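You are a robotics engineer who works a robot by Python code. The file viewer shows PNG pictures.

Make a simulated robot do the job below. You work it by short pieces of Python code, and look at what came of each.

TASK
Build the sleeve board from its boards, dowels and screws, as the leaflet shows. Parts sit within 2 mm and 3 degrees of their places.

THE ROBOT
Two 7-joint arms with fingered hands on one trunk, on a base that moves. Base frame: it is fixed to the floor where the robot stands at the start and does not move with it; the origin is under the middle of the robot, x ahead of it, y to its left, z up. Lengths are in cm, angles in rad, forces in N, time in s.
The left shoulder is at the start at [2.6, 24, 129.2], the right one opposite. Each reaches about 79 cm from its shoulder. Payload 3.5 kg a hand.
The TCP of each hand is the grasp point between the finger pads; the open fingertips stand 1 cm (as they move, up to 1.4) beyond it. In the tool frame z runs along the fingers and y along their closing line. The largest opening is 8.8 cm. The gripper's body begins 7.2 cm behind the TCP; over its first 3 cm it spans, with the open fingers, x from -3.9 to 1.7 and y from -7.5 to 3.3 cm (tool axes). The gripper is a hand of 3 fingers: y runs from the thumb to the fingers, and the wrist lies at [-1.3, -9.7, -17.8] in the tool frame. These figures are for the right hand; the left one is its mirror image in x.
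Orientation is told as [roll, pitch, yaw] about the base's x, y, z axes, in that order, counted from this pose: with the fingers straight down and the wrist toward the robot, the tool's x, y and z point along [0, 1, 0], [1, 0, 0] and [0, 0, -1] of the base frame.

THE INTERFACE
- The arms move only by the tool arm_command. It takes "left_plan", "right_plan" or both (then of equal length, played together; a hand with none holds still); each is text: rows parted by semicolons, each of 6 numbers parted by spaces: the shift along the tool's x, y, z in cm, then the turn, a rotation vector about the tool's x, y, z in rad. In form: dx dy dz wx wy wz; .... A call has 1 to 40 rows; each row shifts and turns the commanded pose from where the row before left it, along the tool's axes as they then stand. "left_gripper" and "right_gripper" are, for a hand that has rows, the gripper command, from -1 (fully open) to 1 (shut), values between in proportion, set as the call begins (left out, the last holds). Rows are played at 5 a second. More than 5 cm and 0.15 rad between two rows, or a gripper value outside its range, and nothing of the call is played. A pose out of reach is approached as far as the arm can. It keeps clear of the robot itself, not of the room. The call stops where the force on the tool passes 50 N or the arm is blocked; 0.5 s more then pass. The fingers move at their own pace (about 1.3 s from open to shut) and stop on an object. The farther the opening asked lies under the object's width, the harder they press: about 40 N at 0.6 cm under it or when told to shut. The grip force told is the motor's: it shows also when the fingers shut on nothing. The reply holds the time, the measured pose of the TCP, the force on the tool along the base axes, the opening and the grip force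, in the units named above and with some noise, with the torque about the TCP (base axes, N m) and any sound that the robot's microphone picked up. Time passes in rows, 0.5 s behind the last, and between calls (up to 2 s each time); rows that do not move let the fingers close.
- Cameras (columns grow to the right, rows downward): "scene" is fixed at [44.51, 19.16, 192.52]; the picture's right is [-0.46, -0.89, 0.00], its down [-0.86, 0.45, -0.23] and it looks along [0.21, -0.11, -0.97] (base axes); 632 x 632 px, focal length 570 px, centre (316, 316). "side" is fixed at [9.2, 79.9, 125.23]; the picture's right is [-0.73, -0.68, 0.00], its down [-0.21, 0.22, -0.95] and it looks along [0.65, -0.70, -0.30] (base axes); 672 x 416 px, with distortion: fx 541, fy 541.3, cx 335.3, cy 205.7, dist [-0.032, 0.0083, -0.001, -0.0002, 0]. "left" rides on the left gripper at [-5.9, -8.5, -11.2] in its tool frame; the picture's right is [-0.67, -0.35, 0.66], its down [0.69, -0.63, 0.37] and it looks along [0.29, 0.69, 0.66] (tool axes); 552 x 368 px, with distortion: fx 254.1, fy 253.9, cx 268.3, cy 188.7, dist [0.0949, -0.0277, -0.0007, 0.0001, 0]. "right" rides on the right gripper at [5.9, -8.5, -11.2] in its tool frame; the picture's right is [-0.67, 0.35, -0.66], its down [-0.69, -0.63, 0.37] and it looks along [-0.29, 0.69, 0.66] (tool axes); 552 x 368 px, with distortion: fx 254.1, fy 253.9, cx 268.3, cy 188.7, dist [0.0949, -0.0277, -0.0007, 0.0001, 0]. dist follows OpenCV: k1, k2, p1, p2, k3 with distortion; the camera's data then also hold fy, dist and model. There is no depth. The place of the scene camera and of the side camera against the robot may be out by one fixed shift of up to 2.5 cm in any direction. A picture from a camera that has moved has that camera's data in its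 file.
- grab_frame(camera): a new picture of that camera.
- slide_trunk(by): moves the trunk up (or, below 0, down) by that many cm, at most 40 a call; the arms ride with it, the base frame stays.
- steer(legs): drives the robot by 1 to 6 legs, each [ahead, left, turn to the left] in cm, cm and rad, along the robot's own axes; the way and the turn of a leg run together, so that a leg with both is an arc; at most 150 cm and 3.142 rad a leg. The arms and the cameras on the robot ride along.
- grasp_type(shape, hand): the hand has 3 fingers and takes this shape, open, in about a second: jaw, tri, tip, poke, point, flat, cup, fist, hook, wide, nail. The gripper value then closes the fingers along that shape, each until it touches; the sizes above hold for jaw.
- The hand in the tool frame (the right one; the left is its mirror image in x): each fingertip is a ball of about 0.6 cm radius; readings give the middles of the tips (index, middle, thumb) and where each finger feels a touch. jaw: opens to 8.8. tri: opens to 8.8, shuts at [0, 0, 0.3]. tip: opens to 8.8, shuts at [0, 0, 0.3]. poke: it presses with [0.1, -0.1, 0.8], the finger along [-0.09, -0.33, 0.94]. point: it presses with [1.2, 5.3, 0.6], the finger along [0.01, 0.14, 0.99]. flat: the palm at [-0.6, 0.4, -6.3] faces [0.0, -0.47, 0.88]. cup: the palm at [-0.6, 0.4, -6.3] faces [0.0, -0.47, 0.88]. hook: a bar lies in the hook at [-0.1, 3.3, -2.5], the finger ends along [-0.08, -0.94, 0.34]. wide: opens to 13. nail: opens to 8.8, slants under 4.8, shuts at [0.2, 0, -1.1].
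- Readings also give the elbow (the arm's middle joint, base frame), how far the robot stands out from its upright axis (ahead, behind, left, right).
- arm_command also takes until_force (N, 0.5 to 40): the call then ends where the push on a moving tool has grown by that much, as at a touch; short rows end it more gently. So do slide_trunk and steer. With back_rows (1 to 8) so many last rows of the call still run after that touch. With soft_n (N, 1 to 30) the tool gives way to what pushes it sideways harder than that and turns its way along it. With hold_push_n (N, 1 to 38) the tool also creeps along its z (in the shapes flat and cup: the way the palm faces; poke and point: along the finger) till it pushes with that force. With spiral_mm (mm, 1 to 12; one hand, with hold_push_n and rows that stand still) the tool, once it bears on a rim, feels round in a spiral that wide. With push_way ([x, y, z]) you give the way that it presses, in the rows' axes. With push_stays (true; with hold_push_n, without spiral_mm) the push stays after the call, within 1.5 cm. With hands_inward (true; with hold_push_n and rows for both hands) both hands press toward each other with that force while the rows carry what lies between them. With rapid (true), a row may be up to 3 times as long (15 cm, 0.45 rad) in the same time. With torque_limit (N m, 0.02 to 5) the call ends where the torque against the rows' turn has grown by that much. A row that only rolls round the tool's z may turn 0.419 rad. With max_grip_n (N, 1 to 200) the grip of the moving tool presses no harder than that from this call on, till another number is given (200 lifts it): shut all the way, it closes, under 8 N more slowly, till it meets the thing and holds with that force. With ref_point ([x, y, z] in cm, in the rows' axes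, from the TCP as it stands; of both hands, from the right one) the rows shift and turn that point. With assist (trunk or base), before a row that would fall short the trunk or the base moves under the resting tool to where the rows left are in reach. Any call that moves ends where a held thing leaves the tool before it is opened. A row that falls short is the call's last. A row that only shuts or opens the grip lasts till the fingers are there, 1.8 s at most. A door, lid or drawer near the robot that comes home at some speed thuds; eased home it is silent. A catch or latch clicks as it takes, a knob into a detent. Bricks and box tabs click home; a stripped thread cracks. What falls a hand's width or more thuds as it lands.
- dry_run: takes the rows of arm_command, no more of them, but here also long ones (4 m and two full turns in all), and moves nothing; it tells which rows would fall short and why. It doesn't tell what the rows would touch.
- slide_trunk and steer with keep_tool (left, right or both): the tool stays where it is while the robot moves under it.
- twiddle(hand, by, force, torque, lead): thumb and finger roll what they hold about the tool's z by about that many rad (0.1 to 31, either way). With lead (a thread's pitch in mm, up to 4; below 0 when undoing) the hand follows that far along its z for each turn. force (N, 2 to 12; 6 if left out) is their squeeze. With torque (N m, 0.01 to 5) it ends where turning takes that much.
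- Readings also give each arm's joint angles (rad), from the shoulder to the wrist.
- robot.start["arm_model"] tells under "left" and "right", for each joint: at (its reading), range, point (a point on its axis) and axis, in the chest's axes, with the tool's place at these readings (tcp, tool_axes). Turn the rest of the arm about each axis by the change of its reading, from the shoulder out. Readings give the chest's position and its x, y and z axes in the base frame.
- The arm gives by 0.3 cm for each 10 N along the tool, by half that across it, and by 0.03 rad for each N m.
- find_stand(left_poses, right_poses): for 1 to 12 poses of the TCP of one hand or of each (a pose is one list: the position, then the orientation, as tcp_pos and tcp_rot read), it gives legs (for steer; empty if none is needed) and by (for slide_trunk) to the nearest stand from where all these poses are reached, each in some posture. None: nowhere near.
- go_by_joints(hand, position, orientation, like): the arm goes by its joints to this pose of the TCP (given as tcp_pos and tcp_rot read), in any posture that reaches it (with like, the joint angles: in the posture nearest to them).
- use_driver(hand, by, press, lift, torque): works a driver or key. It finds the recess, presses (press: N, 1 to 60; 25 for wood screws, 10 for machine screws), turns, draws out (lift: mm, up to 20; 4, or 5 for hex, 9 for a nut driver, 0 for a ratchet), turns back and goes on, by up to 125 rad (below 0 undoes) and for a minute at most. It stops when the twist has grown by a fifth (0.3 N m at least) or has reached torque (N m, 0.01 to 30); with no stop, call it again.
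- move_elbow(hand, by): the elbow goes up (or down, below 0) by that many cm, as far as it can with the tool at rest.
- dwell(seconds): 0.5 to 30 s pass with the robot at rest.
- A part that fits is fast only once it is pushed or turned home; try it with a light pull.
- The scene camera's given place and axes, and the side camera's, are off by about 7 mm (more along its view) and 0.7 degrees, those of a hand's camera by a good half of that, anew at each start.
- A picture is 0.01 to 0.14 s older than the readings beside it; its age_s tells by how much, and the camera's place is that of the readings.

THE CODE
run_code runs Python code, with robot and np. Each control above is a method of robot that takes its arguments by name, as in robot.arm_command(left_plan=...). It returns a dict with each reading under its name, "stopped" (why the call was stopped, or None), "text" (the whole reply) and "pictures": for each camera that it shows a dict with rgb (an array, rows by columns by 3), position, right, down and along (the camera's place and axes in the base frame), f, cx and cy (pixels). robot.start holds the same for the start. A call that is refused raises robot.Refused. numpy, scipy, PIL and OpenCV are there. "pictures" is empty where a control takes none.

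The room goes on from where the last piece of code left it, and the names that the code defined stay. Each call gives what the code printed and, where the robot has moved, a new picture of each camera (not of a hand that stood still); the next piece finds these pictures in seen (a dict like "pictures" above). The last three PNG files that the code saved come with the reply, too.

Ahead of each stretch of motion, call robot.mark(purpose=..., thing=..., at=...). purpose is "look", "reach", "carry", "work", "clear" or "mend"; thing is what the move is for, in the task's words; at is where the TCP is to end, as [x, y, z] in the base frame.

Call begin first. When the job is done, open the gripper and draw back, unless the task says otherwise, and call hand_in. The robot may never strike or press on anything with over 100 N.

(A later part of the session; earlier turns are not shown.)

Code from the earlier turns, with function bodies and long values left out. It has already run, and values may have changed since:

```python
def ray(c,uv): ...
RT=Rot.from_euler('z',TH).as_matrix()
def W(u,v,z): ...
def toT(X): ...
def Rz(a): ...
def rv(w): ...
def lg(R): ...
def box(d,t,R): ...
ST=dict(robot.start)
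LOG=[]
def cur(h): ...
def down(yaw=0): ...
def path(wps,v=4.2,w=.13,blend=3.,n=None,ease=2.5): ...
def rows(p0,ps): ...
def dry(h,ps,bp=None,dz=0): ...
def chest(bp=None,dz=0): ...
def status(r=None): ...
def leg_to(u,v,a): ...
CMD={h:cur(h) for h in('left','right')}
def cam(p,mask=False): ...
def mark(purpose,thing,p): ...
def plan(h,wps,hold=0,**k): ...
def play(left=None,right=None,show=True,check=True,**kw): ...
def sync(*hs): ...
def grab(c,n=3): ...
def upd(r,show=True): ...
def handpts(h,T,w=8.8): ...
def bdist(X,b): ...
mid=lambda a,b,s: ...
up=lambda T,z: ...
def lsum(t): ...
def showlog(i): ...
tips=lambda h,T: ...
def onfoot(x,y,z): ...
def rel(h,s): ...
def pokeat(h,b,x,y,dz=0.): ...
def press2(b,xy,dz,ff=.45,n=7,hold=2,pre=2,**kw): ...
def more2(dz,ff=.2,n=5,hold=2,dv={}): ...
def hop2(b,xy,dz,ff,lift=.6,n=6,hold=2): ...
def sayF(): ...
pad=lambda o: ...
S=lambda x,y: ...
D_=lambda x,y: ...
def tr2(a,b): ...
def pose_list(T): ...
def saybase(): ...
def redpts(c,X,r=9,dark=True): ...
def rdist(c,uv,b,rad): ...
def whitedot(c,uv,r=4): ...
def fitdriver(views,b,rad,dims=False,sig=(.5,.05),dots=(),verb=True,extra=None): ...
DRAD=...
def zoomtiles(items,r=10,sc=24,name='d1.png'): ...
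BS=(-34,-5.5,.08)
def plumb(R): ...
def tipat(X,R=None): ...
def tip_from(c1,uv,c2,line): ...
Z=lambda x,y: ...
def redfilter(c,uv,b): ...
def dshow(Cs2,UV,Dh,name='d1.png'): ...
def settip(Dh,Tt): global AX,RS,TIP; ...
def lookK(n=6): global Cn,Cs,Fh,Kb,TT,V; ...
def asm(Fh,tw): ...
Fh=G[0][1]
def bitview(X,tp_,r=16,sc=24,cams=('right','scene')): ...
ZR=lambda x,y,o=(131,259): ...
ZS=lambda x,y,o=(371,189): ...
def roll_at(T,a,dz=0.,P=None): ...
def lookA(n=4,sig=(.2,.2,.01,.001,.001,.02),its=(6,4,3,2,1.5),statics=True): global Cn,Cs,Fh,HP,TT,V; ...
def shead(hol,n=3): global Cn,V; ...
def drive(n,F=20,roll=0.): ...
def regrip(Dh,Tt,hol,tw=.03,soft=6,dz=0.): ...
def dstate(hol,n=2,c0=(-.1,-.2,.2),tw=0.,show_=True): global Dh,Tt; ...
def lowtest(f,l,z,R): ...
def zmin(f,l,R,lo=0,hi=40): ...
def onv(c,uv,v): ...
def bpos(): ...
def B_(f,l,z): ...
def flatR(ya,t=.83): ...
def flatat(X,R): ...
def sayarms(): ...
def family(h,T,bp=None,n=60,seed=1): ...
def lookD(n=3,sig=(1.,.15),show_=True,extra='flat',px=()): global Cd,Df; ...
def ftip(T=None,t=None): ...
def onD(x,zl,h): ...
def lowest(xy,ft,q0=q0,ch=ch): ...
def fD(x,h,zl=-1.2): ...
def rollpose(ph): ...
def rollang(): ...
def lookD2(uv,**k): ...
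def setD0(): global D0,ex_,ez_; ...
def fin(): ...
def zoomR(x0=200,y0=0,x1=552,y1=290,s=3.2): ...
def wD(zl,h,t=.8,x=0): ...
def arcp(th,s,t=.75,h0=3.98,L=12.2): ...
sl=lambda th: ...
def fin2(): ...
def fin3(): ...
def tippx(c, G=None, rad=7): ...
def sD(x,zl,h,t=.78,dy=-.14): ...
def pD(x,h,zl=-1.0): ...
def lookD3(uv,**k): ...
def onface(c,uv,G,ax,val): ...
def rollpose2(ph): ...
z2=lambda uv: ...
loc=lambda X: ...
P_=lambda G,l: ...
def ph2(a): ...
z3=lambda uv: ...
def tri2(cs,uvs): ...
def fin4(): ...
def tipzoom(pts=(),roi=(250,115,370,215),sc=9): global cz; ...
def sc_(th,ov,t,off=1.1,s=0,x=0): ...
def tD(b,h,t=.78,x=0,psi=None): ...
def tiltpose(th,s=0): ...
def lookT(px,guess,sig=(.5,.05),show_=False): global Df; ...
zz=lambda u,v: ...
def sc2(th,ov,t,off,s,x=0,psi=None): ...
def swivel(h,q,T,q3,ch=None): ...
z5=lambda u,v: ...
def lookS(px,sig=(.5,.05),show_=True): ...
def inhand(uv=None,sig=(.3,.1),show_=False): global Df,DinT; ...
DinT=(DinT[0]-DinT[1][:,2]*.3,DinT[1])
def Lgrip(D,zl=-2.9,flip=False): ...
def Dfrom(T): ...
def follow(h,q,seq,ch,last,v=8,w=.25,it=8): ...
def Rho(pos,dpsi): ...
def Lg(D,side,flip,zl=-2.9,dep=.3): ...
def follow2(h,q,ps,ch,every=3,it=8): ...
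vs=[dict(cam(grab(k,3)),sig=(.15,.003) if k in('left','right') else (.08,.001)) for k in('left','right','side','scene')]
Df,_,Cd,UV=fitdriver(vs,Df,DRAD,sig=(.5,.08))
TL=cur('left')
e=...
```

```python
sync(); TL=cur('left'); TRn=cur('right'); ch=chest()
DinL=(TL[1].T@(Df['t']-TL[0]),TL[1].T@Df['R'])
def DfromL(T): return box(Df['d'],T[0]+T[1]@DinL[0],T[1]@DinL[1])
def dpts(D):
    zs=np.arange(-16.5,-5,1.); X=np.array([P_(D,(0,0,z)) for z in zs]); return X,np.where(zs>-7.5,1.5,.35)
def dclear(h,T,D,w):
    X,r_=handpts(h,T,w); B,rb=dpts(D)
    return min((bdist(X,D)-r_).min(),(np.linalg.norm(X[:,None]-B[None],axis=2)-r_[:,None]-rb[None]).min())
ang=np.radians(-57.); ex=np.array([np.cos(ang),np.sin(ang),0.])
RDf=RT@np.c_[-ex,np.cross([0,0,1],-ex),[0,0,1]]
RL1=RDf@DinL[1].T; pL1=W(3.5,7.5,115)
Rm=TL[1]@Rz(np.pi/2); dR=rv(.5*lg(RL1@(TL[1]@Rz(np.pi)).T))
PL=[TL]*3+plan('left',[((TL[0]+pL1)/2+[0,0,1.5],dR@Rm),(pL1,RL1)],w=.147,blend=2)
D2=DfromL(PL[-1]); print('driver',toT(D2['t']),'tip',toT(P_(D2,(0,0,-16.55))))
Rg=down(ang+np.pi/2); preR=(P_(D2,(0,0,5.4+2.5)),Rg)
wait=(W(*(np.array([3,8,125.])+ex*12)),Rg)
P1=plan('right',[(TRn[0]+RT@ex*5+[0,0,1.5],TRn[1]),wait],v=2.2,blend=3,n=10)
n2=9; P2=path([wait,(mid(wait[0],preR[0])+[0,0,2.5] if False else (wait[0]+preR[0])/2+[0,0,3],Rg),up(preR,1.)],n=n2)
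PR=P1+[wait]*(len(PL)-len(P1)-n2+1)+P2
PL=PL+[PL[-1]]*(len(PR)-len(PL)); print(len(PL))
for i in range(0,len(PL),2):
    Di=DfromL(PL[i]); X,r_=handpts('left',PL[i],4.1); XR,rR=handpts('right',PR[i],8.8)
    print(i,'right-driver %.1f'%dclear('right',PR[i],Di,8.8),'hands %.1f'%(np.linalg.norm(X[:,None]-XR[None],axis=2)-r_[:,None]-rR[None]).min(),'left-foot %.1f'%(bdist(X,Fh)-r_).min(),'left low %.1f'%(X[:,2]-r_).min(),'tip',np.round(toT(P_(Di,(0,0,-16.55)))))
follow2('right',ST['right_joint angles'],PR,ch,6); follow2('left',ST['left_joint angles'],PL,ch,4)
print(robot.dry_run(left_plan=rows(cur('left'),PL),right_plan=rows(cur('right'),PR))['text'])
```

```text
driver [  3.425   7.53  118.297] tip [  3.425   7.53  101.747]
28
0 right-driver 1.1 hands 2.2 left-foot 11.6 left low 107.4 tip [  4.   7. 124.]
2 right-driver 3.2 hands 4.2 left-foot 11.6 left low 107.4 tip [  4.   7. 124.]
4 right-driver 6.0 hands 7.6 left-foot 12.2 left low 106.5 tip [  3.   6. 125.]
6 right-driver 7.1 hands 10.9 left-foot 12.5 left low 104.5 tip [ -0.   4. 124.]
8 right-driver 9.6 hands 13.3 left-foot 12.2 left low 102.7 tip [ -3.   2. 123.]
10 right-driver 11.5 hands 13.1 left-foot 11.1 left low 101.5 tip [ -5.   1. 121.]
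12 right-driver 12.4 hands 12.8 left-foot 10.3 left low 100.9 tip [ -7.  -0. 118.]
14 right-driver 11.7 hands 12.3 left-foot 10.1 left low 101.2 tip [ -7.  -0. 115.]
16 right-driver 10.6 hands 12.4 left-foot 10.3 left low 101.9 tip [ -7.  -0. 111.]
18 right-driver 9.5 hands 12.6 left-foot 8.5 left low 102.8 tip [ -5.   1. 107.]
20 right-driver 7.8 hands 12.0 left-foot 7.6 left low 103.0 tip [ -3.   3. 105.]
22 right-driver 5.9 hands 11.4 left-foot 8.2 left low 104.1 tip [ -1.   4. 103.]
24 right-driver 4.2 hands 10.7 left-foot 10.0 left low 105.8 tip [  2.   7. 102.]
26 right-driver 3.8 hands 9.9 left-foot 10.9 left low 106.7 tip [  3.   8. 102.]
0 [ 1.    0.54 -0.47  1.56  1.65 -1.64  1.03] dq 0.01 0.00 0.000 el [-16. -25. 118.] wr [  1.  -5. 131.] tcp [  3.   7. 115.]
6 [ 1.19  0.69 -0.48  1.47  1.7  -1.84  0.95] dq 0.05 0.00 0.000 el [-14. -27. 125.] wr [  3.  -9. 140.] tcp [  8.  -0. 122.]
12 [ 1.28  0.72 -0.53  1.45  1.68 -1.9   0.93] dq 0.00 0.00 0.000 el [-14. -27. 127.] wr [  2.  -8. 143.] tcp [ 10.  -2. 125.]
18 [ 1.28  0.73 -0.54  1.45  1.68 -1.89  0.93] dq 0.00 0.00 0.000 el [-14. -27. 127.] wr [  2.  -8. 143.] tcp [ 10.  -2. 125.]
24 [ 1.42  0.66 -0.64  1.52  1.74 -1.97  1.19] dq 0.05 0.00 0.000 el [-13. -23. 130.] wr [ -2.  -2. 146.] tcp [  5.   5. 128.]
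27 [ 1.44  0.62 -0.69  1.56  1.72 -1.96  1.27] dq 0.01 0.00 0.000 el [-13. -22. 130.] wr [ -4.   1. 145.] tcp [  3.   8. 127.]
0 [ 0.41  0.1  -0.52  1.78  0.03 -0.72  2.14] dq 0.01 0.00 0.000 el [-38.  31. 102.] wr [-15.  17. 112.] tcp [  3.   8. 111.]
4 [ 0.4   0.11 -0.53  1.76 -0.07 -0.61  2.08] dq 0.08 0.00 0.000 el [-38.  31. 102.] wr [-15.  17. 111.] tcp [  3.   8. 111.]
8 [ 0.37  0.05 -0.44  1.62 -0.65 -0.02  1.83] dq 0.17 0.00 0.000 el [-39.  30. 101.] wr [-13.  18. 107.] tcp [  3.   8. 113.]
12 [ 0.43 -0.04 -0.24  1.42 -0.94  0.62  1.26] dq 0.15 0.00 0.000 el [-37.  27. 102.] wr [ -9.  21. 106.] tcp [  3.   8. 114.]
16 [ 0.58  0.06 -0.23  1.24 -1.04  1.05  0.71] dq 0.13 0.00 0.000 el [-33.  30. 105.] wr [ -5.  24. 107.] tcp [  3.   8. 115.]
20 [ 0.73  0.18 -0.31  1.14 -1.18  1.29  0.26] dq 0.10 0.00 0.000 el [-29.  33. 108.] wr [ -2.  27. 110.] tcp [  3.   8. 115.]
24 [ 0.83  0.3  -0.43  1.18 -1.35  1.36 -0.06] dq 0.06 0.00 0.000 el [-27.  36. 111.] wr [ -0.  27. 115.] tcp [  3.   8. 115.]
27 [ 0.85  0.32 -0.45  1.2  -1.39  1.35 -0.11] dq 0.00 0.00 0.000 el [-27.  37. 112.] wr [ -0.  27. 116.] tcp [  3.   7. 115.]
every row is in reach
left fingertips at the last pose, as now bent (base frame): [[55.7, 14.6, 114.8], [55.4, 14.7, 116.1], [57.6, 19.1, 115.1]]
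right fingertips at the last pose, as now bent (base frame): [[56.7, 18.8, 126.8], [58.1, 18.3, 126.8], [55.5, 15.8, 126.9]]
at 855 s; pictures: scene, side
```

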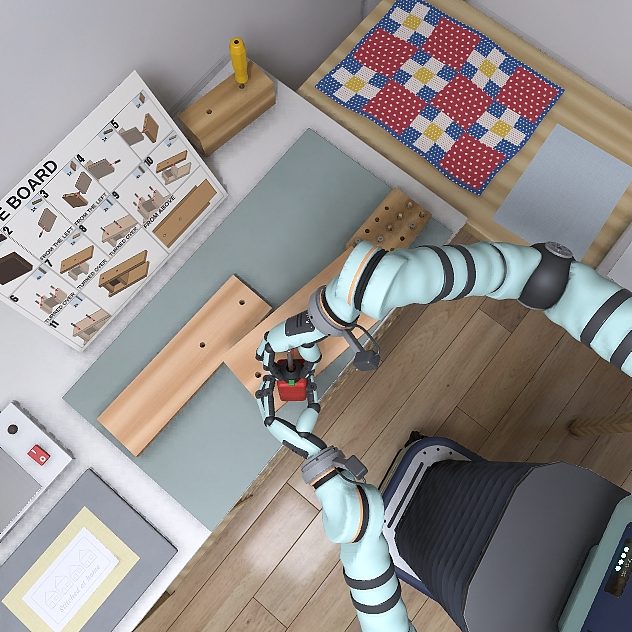

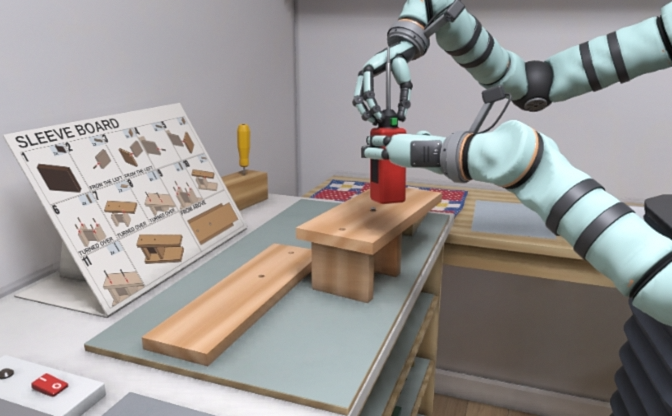

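```python
mark('mend','electric driver: turn it bit down',PL[-1][0])
r=robot.grasp_type(shape='jaw',hand='right'); upd(r,False); print(ST['left_fingertips'],ST['left_grip_width'],ST['left_contact_force'])
if ST['left_grip_width']>1.8 and not r.get('stopped'):
    r=play(left=PL,right=PR,check=False,right_gripper=-1)
sayarms(); print(ST['left_fingertips'])
```

```text
[[-0.38, 2.58, 0.6], [0.87, 2.64, 0.41], [-0.09, -2.24, 0.11]] 2.2 [-0.1, -0.3, -0.2]
L [  3.481   7.626 115.12 ] dcmd [-0.019  0.126  0.12 ] [-0.003  0.006 -0.001] F [ 0.  -0.2 -3.3] M [ 0.03 -0.    0.01] w 2.29 40.1
R [  3.53    7.714 126.96 ] dcmd [ 0.104  0.184 -0.237] [0.    0.    0.007] F [ 0.8 -0.1 -0.7] M [-0.01  0.04  0.02] w 8.21 0.0
  > left_touch: [[-0.6, 2.32, 0.6], [0.76, 2.3, 0.39], [-0.02, -1.93, 0.24]]
  > left joints allow a turn about the tool's z of: [2.094, -3.316]
  > right joints allow a turn about the tool's z of: [1.745, -1.745]
  > stops so far: 1, the hardest at 77 N
left [ 0.85  0.35 -0.48  1.22 -1.34  1.32 -0.09] elbow [-27.  37. 112.]
right [ 1.41  0.59 -0.65  1.57  1.71 -2.01  1.28] elbow [-13. -21. 130.]
chest [-51.798   4.017 128.97 ] pitch 0.027 [-36.3, 9.2] [60.0, 26.2, 36.8, 38.3]
[[-0.57, 2.54, 0.65], [0.84, 2.57, 0.42], [0.04, -2.21, 0.22]]
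at 862 s; pictures: scene, right, left, side
```

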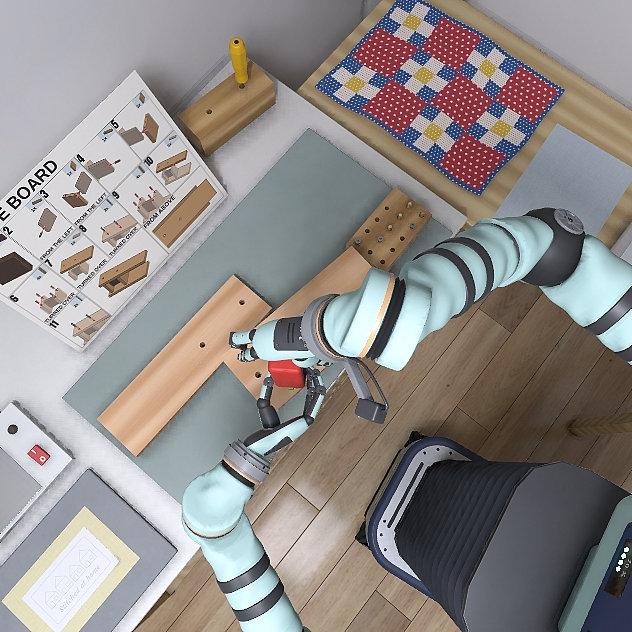

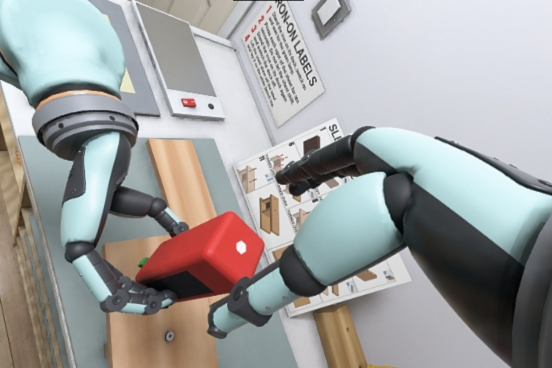

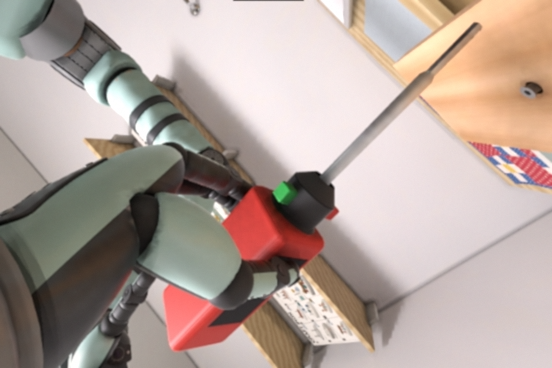

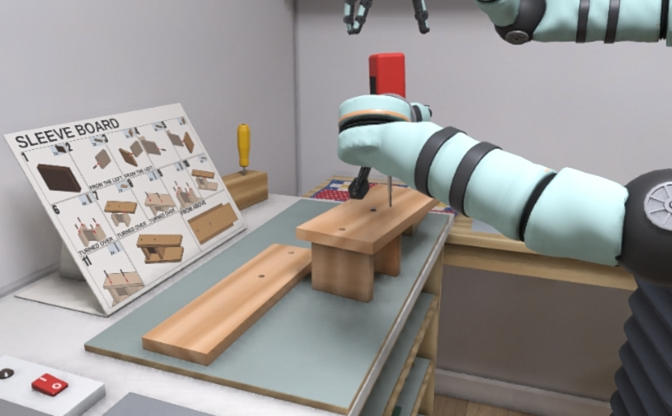

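```python
print(BS)
leg=leg_to(*BS) if not isinstance(BS[0],np.ndarray) else leg_to(-34,-5.5,.08)
print(leg)
mark('mend','electric driver: bring it to the screws',W(20,-6,127))
r=robot.steer(legs=[leg]); upd(r,False); sync(); status(r); saybase(); sayarms()
Df=DfromL(cur('left'))
vs=[dict(cam(grab(k,3)),sig=(.15,.003) if k in('left','right') else (.08,.001)) for k in('right','left','side','scene')]
Df,_,Cd,UV=fitdriver(vs,Df,DRAD,sig=(.5,.08))
print('left tips on driver',np.round((tips('left',cur('left'))-Df['t'])@Df['R'],2).tolist())
dshow(Cd[:2],UV[:2],Df,name='e1.png')
```

```text
(-34, -5.5, 0.08)
[14.683909367097531, -11.390700634271397, -0.07100000000000001]
L [ 19.626  -6.105 115.08 ] dcmd [0. 0. 0.] [0. 0. 0.] F [ 0.4 -0.2 -3.6] M [-0.01  0.01  0.  ] w 2.26 39.9
R [ 19.829  -5.909 126.9  ] dcmd [0. 0. 0.] [0. 0. 0.] F [ 0.2 -0.5  0.3] M [-0.02 -0.02 -0.02] w 8.21 0.1
  > left_touch: [[-0.69, 2.33, 0.65], [0.66, 2.37, 0.32], [-0.25, -1.95, 0.2]]
  > stops so far: 1, the hardest at 77 N
base [-34.342  -5.328] 0.072 [-36.4, 9.1]
left [ 0.85  0.35 -0.48  1.23 -1.34  1.32 -0.09] elbow [ -9.  26. 112.]
right [ 1.41  0.59 -0.65  1.57  1.71 -2.01  1.28] elbow [  1. -34. 130.]
chest [-35.842  -5.636 128.81 ] pitch 0.028 [-36.4, 9.1] [60.1, 25.4, 36.7, 38.5]
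driver [ 19.861  -6.106 118.107] [0.078 0.002 2.098] [ 4.114  4.103 10.767] 0.58
   155 med 0.013 [ 0.103 -0.002  0.022 -0.     0.001 -0.   ]
   79 med 0.015 [ 0.092  0.07  -0.087  0.    -0.001  0.001]
   72 med 0.022 [ 0.028  0.016  0.067 -0.001 -0.     0.001]
   61 med 0.020 [-0.047  0.012 -0.03   0.     0.    -0.   ]
left tips on driver [[-0.84, 2.64, -3.7], [-0.54, 2.69, -2.46], [-0.11, -2.07, -3.35]]
at 864 s; pictures: scene, right, left, side, e1.png
```

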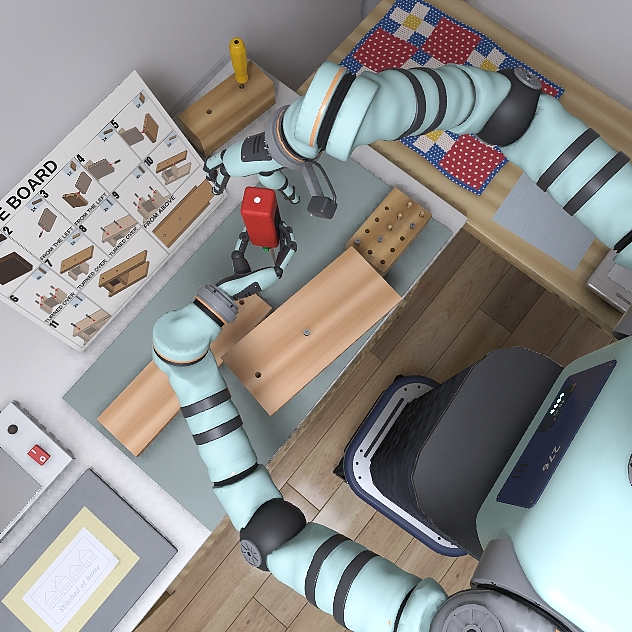

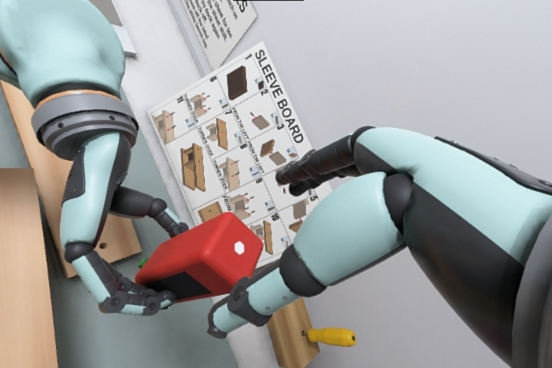

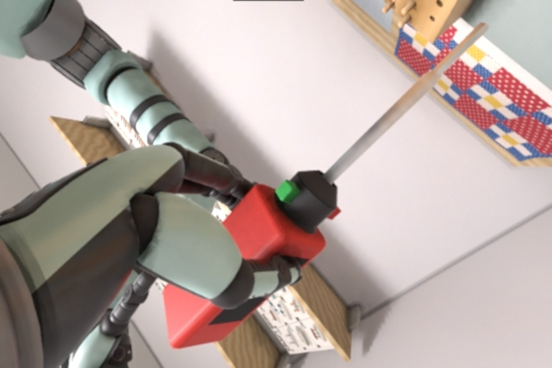

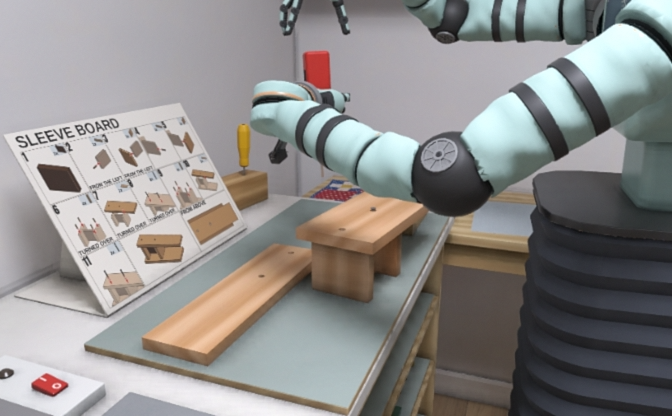

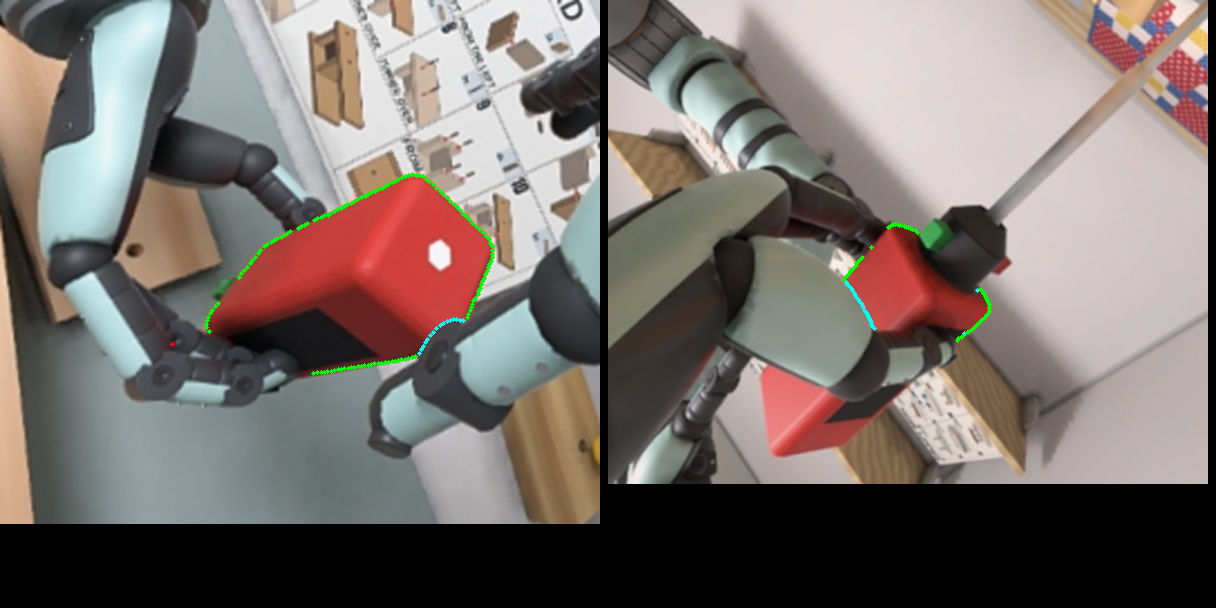

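```python
print('axis',Df['R'][:,2]@RT)
c0=Cd[0]; T=cur('right')
for uv in [(186.5,272.5),(205,291)]:
    d=ray(c0,np.array(uv))[0]; o=Df['R'].T@(c0['t']-Df['t']); d=Df['R'].T@d; s=(2.05-o[1])/d[1]; print('pad corner',o+s*d)
sh=c0['t']-vs[0]['t']
Rg=np.c_[Df['R'][:,0],-Df['R'][:,1],-Df['R'][:,2]]; print(lg(Rg@T[1].T)@RT)
Gp=Df['t']-sh-Rg@np.array([.3,-.2,5.38-5.05])
Gr=(Gp,Rg); pre=(Gp-Rg[:,2]*6,Rg)
X,r_=handpts('left',cur('left'),4.1); XR,rR=handpts('right',Gr,4.1); print('hands %.1f'%(np.linalg.norm(X[:,None]-XR[None],axis=2)-r_[:,None]-rR[None]).min())
ps=plan('right',[pre,Gr],v=1.6,blend=2); print(len(ps),dry('right',ps))
```

```text
axis [ 0.056 -0.031  0.998]
pad corner [1.067 2.05  2.271]
pad corner [-1.026  2.05   1.788]
[0.03  0.054 0.019]
hands 0.8
8 every row is in reach
right fingertips at the last pose, as now bent (base frame): [[79.4, 14.7, 118.1], [80.6, 14.1, 118.0], [73.9, 6.6, 118.6]]
at 864 s; pictures: scene, side
```

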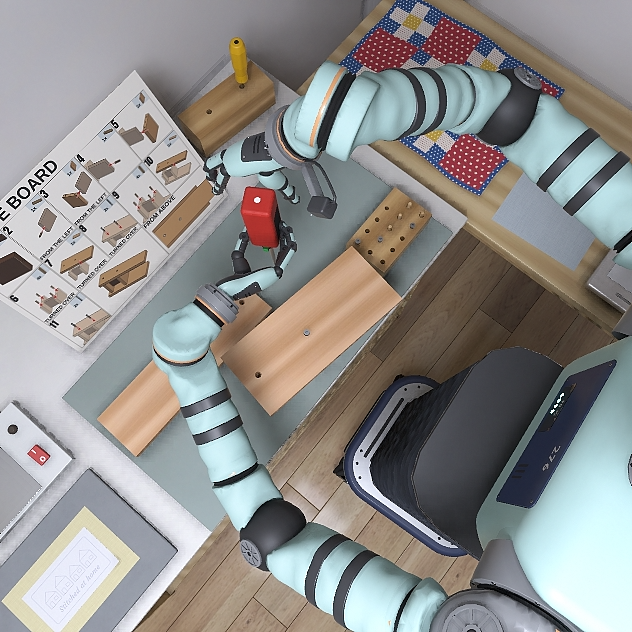

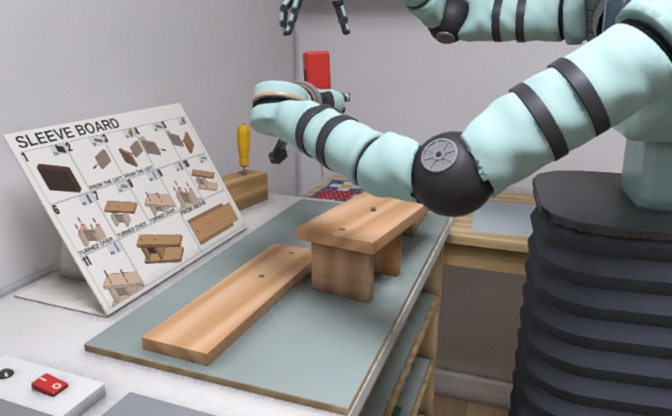

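```python
Gp=Df['t']-sh-Rg@np.array([.22,-.2,5.38-5.05]); Gr=(Gp,Rg); pre=(Gp-Rg[:,2]*6,Rg)
mark('reach','electric driver',Gp)
r=play(right=plan('right',[pre,Gr],v=1.6,blend=2),check=False,right_gripper=-.65)
if not r.get('stopped'): r=play(right=[Gr]*5,check=False,right_gripper=1,max_grip_n=200)
print(ST['left_fingertips'],ST['right_fingertips'])
```

```text
L [ 19.545  -5.963 115.12 ] dcmd [-0.081  0.143  0.04 ] [-0.002 -0.001  0.   ] F [-0.9  0.  -3.4] M [ 0.02  0.   -0.02] w 2.26 39.2
R [ 19.856  -6.279 118.54 ] dcmd [-0.203 -0.077  0.145] [ 0.    -0.004 -0.002] F [ 0.5 -0.8  0. ] M [0.02 0.04 0.  ] w 7.03 0.0
  > left_touch: [[-0.83, 2.36, 0.59], [0.42, 2.22, 0.26], [-0.38, -1.98, 0.14]]
  > right joints allow a turn about the tool's z of: [1.92, -1.745]
  > stops so far: 1, the hardest at 77 N
L [ 19.598  -5.941 115.11 ] dcmd [-0.028  0.164  0.03 ] [0. 0. 0.] F [ 2.2  1.  -4. ] M [0.03 0.02 0.12] w 2.38 40.2
R [ 19.849  -6.45  118.57 ] dcmd [-0.211 -0.247  0.175] [-0.002  0.001  0.002] F [-1.3 -1.4 -0.1] M [-0.04  0.06 -0.08] w 2.79 39.9
  > left_touch: [[-0.68, 2.3, 0.62], [1.01, 2.3, 0.31], [0.0, -1.99, 0.17]]
  > right_touch: [[0.73, 2.08, 0.32], [-0.86, 2.1, 0.3], [0.11, -2.07, 0.26]]
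  > right joints allow a turn about the tool's z of: [1.92, -1.745]
  > stops so far: 1, the hardest at 77 N
[[-0.68, 2.63, 0.53], [1.0, 2.51, 0.33], [-0.12, -2.3, 0.13]] [[0.7, 2.39, 0.27], [-0.89, 2.4, 0.29], [0.12, -2.45, 0.25]]
at 869 s; pictures: scene, right, side
```

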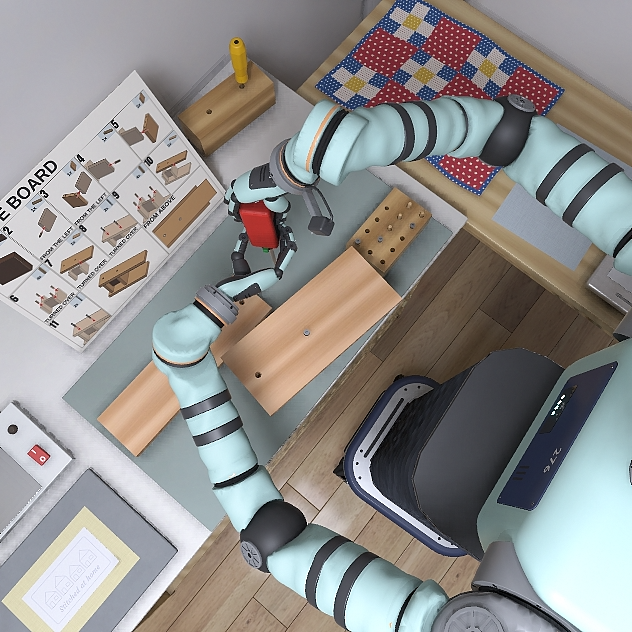

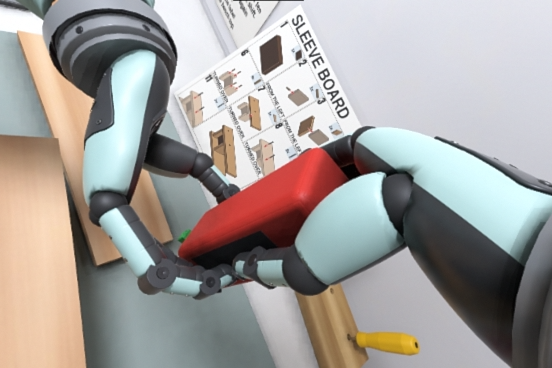

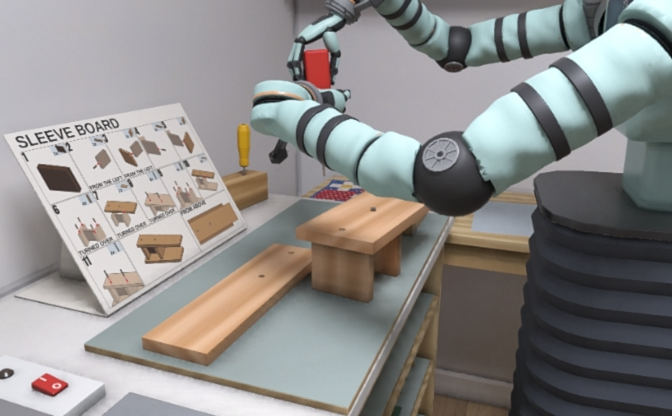

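```python
def dfit(keys=('right','left','side','scene'),sig=(.3,.15),show_=False):
    global Df,Cd,UV,DinT,DinL
    vs=[dict(cam(grab(k,2)),sig=(.1,.003) if k in('left','right') else (.08,.001)) for k in keys]
    Df,_,Cd,UV=fitdriver(vs,Df,DRAD,sig=sig,verb=False)
    for h,c,c2 in zip(keys,vs,Cd):
        if h in('left','right'):
            M=c2['R']@c['R'].T; T=cur(h); T=(c2['t']+M@(T[0]-c['t']),M@T[1]); rel=(T[1].T@(Df['t']-T[0]),T[1].T@Df['R'])
            if h=='right': DinT=rel
            else: DinL=rel
            print('  ',h,'tips on driver',np.round((tips(h,T)-Df['t'])@Df['R'],2).tolist(),'in tool',ST[h+'_fingertips'])
    print('   driver',toT(Df['t']),'yaw %.3f'%np.arctan2(*(Df['R'][:,0]@RT)[1::-1]),'axis',Df['R'][:,2]@RT)
    if show_: dshow(Cd[:2],UV[:2],Df,name='e1.png')
dfit()
mark('look','electric driver: try the grip with a gentle twist',Gr[0])
Pax=Df['t'].copy(); zax=Df['R'][:,2].copy()
def tw_(a): M=rv(-zax*a); return Pax+M@(Gr[0]-Pax),M@Gr[1]
r=play(right=[tw_(a) for a in (.06,.13,.2,.2)],check=False); dfit()
```

```text
right tips on driver [[0.4, -2.23, 0.18], [-1.19, -2.23, 0.18], [-0.17, 2.61, 0.06]] in tool [[0.7, 2.39, 0.27], [-0.89, 2.4, 0.29], [0.12, -2.45, 0.25]]
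   left tips on driver [[-0.84, 2.58, -3.92], [-0.52, 2.51, -2.26], [-0.01, -2.29, -3.32]] in tool [[-0.68, 2.63, 0.53], [1.0, 2.51, 0.33], [-0.12, -2.3, 0.13]]
   driver [ 19.849  -6.014 118.244] yaw 2.103 axis [ 0.091 -0.026  0.996]
L [ 19.556  -5.989 115.14 ] dcmd [-0.07   0.117  0.06 ] [-0.005  0.002 -0.006] F [ 1.8  1.1 -3.3] M [-0.06  0.09 -0.25] w 2.42 40.3
R [ 19.754  -6.29  118.5  ] dcmd [-0.265 -0.052  0.102] [ 0.001 -0.001  0.002] F [-2.1 -0.6 -0.8] M [ 0.05 -0.02  0.23] w 2.7 39.8
  > left_touch: [[-0.66, 2.3, 0.66], [0.86, 2.26, 0.3], [-0.09, -1.96, 0.24]]
  > right_touch: [[0.76, 2.03, 0.31], [-0.65, 2.24, 0.37], [-0.45, -2.14, 0.2]]
  > right joints allow a turn about the tool's z of: [1.745, -1.92]
  > stops so far: 1, the hardest at 77 N
   right tips on driver [[0.29, -2.31, 0.09], [-1.19, -2.3, 0.04], [-0.09, 2.5, 0.03]] in tool [[0.81, 2.28, 0.29], [-0.65, 2.51, 0.39], [-0.37, -2.4, 0.21]]
   left tips on driver [[-0.97, 2.53, -3.84], [-0.51, 2.47, -2.26], [0.03, -2.27, -3.31]] in tool [[-0.66, 2.58, 0.55], [0.96, 2.46, 0.25], [-0.12, -2.3, 0.13]]
   driver [ 19.815  -6.059 118.25 ] yaw 2.066 axis [ 0.099 -0.043  0.994]
at 870 s; pictures: scene, right, side
```

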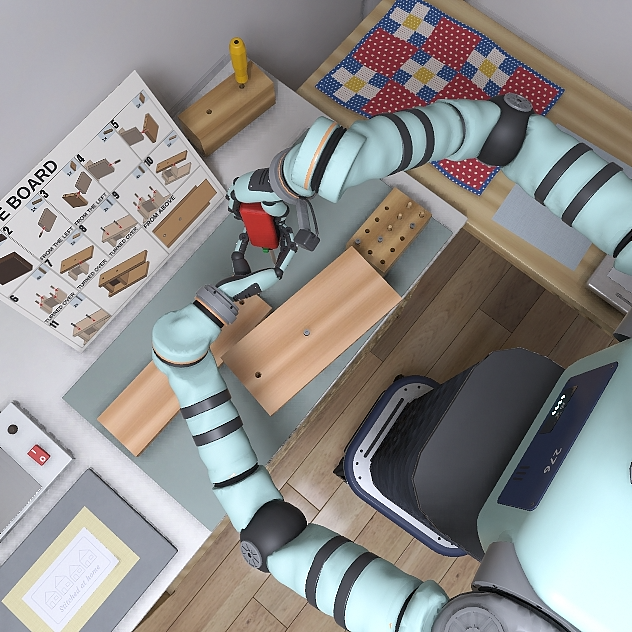

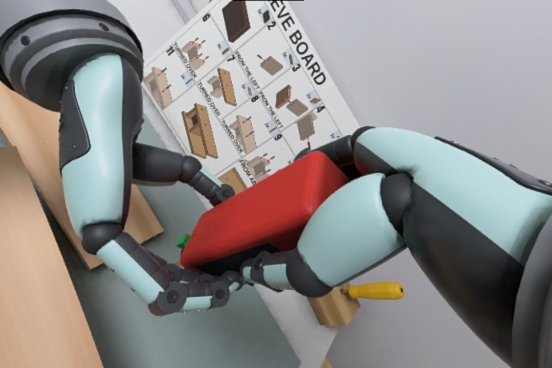

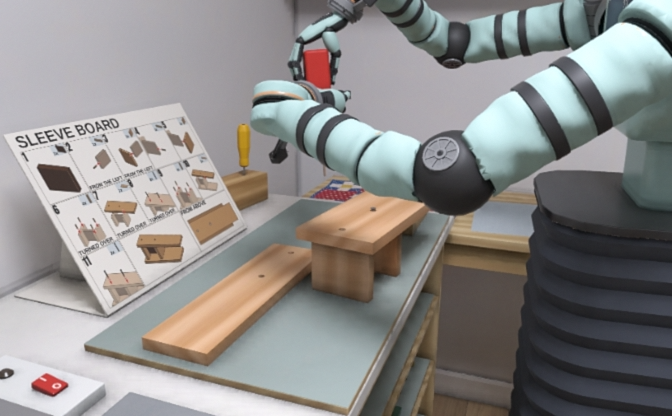

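```python
r=play(right=[tw_(a) for a in (.27,.35,.42,.48,.48)],check=False); dfit()
```

```text
L [ 19.385  -6.058 115.27 ] dcmd [-0.24   0.048  0.19 ] [-0.005  0.002 -0.025] F [-0.7 -3.5 -2.6] M [-0.07  0.01 -0.89] w 2.43 39.7
R [ 19.576  -6.324 118.51 ] dcmd [-0.376 -0.051  0.107] [ 0.002 -0.003  0.023] F [-0.   2.3 -0.2] M [ 0.22 -0.08  0.89] w 2.64 39.7
  > left_touch: [[-0.63, 2.31, 0.62], [0.9, 2.31, 0.34], [-0.11, -1.98, 0.21]]
  > right_touch: [[0.73, 1.88, 0.34], [-0.56, 2.39, 0.37], [-0.72, -2.04, 0.19]]
  > right joints allow a turn about the tool's z of: [1.396, -2.269]
  > stops so far: 1, the hardest at 77 N
   right tips on driver [[0.11, -2.4, 0.11], [-1.38, -2.27, 0.03], [0.03, 2.46, 0.01]] in tool [[0.91, 2.29, 0.26], [-0.53, 2.66, 0.43], [-0.78, -2.27, 0.19]]
   left tips on driver [[-1.12, 2.48, -3.85], [-0.52, 2.53, -2.45], [0.21, -2.23, -3.29]] in tool [[-0.66, 2.58, 0.55], [0.79, 2.5, 0.11], [-0.12, -2.3, 0.13]]
   driver [ 19.731  -6.217 118.308] yaw 1.977 axis [ 0.113 -0.058  0.992]
at 871 s; pictures: scene, right, side
```

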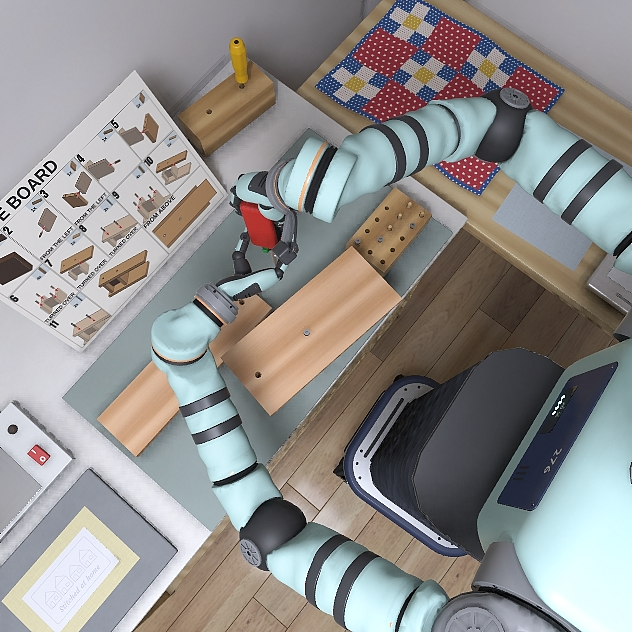

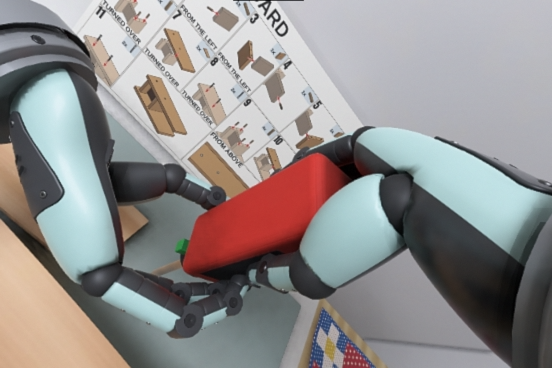

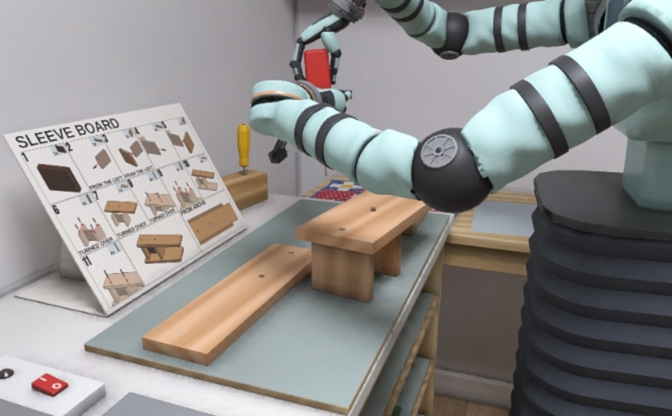

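```python
r=play(right=[tw_(a) for a in (.55,.62,.68,.68,.68,.68,.68)],check=False); dfit()
```

```text
L [ 19.207  -6.145 115.16 ] dcmd [-0.419 -0.039  0.08 ] [-0.007 -0.    -0.042] F [-3.2 -6.2 -2.8] M [-0.1   0.01 -1.35] w 2.52 40.2
R [ 19.64   -6.199 118.45 ] dcmd [-0.26   0.086  0.042] [ 0.005 -0.009  0.035] F [3.1 5.2 0.5] M [ 0.26 -0.1   1.32] w 2.55 40.0
  > left_touch: [[-0.51, 2.46, 0.65], [0.65, 2.3, 0.46], [-0.08, -2.15, 0.04]]
  > right_touch: [[0.81, 1.83, 0.33], [-0.91, 2.53, 0.36], [-1.15, -1.99, 0.09]]
  > right joints allow a turn about the tool's z of: [1.222, -2.443]
  > stops so far: 1, the hardest at 77 N
   right tips on driver [[0.09, -2.27, 0.05], [-1.73, -2.27, 0.14], [0.16, 2.45, -0.01]] in tool [[0.82, 2.03, 0.3], [-0.82, 2.83, 0.36], [-1.18, -2.24, 0.12]]
   left tips on driver [[-1.26, 2.45, -3.84], [-0.65, 2.54, -2.46], [0.27, -2.25, -3.25]] in tool [[-0.66, 2.58, 0.55], [0.79, 2.5, 0.11], [-0.12, -2.36, 0.22]]
   driver [ 19.676  -6.361 118.265] yaw 1.901 axis [ 0.126 -0.071  0.989]
at 873 s; pictures: scene, right, side
```

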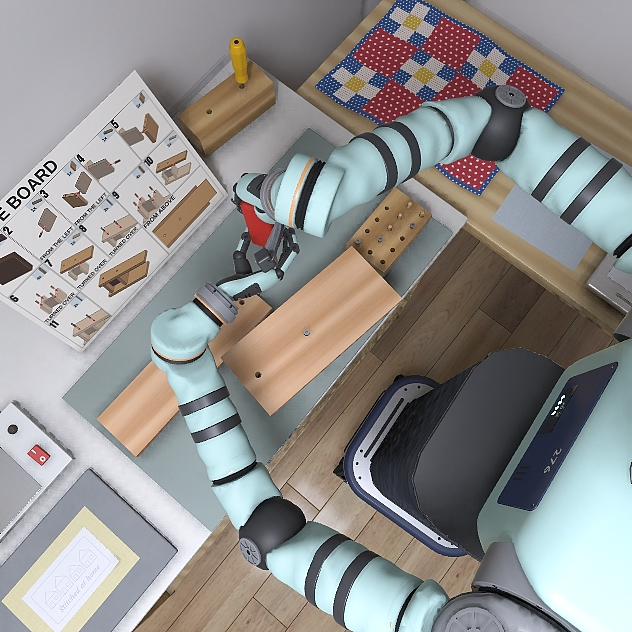

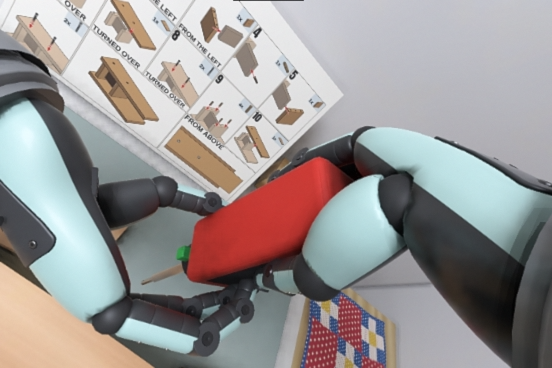

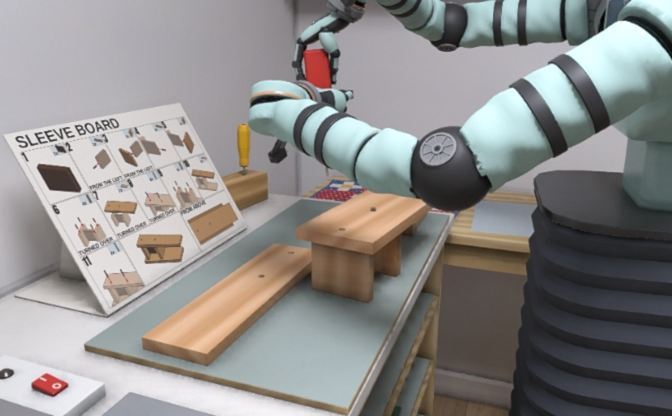

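```python
mark('reach','electric driver: centre the grip',Gr[0])
r=play(right=[tw_(a) for a in (.58,.44,.3,.16,.05,0)],check=False,right_gripper=-.45); dfit(sig=(.4,.25),show_=True)
print('driver in right tool',DinT[0],lg(DinT[1]@np.diag([1,-1,-1])))
```

```text
L [ 19.482  -5.958 115.22 ] dcmd [-0.144  0.148  0.14 ] [-0.002 -0.    -0.001] F [ 0.2  1.1 -3.3] M [ 0.01  0.03 -0.03] w 2.51 39.6
R [ 19.701  -6.311 118.65 ] dcmd [-0.358 -0.109  0.255] [-0.002 -0.003 -0.002] F [ 0.1 -0.3  0. ] M [ 0.01 -0.01  0.01] w 6.49 0.0
  > left_touch: [[-0.64, 2.27, 0.63], [0.92, 2.3, 0.32], [0.17, -1.89, 0.14]]
  > right_touch: [-, -, [0.68, -2.2, -5.16]]
  > right joints allow a turn about the tool's z of: [1.92, -1.745]
  > stops so far: 1, the hardest at 77 N
   right tips on driver [[0.42, -3.86, -0.17], [-1.08, -3.87, -0.08], [-0.2, 3.8, 0.03]] in tool [[0.61, 3.77, 0.34], [-0.89, 3.77, 0.31], [0.04, -3.89, 0.34]]
   left tips on driver [[-0.96, 2.56, -3.8], [-0.6, 2.57, -2.2], [-0.12, -2.24, -3.22]] in tool [[-0.66, 2.58, 0.55], [0.96, 2.63, 0.32], [0.18, -2.25, 0.23]]
   driver [ 19.585  -6.112 118.418] yaw 2.087 axis [ 0.051 -0.074  0.996]
driver in right tool [ 0.211 -0.091  0.278] [-0.024  0.037  0.007]
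at 875 s; pictures: scene, right, left, side, e1.png
```

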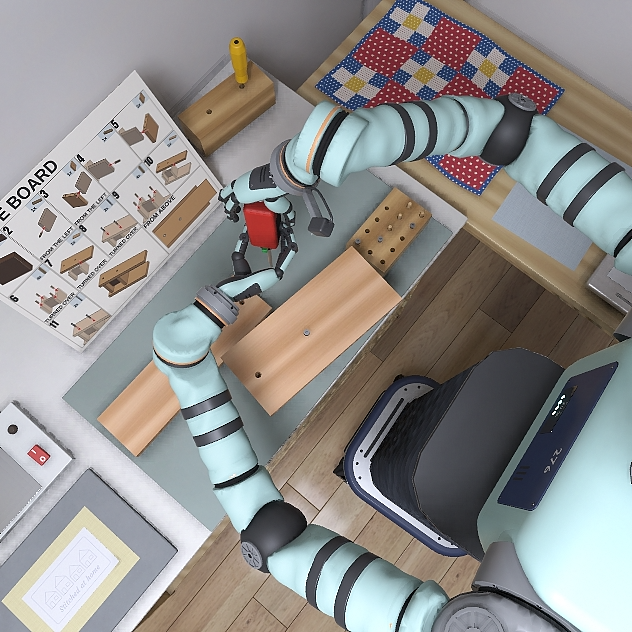

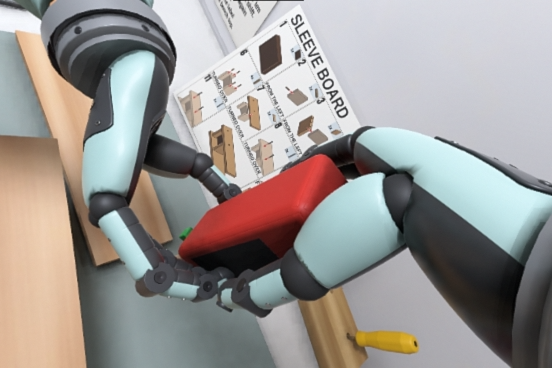

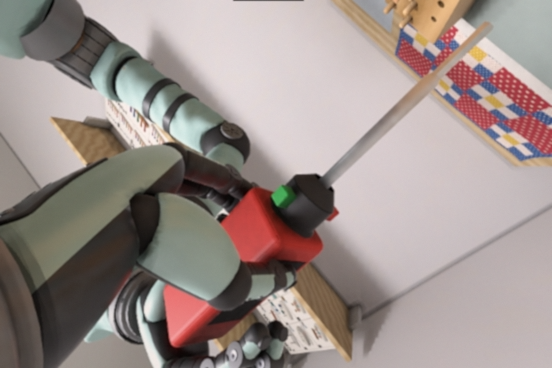

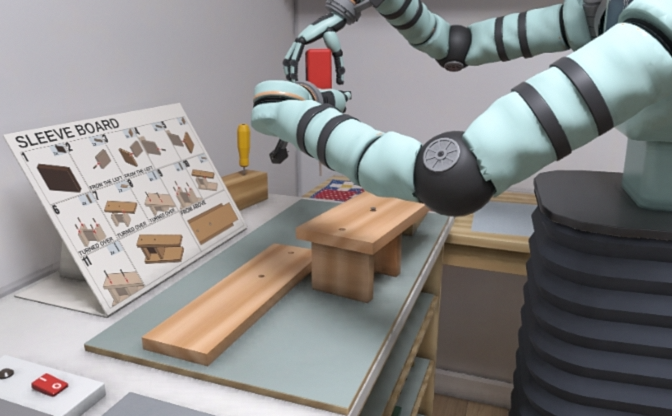

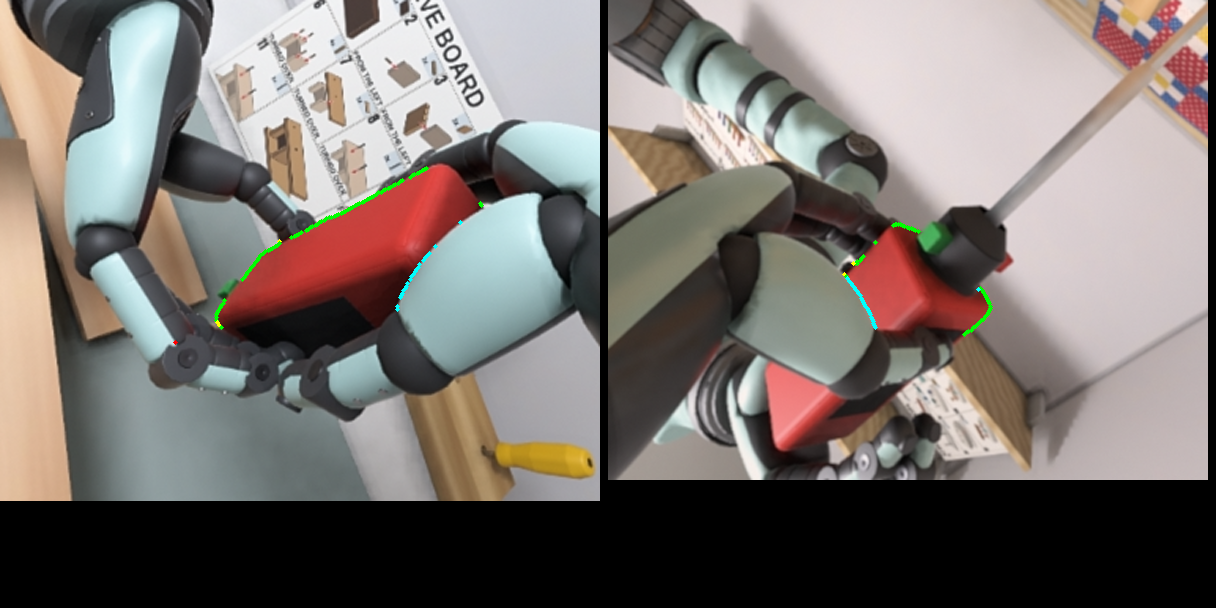

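```python
T=cur('right'); Dm=(T[0]+T[1]@DinT[0],T[1]@DinT[1]); F_=np.diag([1.,-1,-1])
Rg=Dm[1]@F_@rv(np.array([.03,0,0])).T; Gp=Dm[0]-Rg@np.array([0.,-.1,.33])
Gr=(Gp+(CMD['right'][0]-T[0]),Rg)
print((Gr[0]-CMD['right'][0])@RT,lg(Rg@CMD['right'][1].T)@RT)
r=play(right=plan('right',[Gr],n=2,hold=0),check=False,show=False)
r=play(right=[Gr]*4,check=False,right_gripper=1,max_grip_n=200); dfit()
print('driver in right tool',DinT[0],lg(DinT[1]@F_))
```

```text
[-0.104  0.165  0.067] [ 0.057 -0.03  -0.014]
L [ 19.501  -5.965 115.23 ] dcmd [-0.125  0.14   0.15 ] [ 0.    -0.002  0.001] F [ 0.5  0.2 -3.7] M [ 0.1  -0.11  0.01] w 2.43 40.2
R [ 19.629  -6.226 118.5  ] dcmd [-0.327 -0.189  0.037] [-0.003  0.002 -0.003] F [-0.7 -0.7 -0.3] M [-0.1   0.14 -0.01] w 2.75 39.7
  > left_touch: [[-0.43, 2.34, 0.59], [0.92, 2.28, 0.42], [-0.1, -1.85, 0.2]]
  > right_touch: [[0.6, 2.03, 0.29], [-0.98, 1.99, 0.29], [-0.05, -2.18, 0.34]]
  > right joints allow a turn about the tool's z of: [1.92, -1.92]
  > stops so far: 1, the hardest at 77 N
   right tips on driver [[0.6, -2.26, 0.05], [-0.95, -2.28, -0.0], [0.12, 2.54, -0.15]] in tool [[0.59, 2.31, 0.33], [-0.97, 2.32, 0.35], [0.12, -2.49, 0.25]]
   left tips on driver [[-0.81, 2.59, -3.65], [-0.59, 2.6, -2.23], [-0.08, -2.21, -3.14]] in tool [[-0.47, 2.63, 0.44], [0.96, 2.63, 0.32], [0.12, -2.22, 0.24]]
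   driver [ 19.691  -6.083 118.333] yaw 2.082 axis [ 0.065 -0.042  0.997]
driver in right tool [-0.008  0.049  0.242] [ 0.055 -0.019  0.003]
at 878 s; pictures: scene, right, side
```

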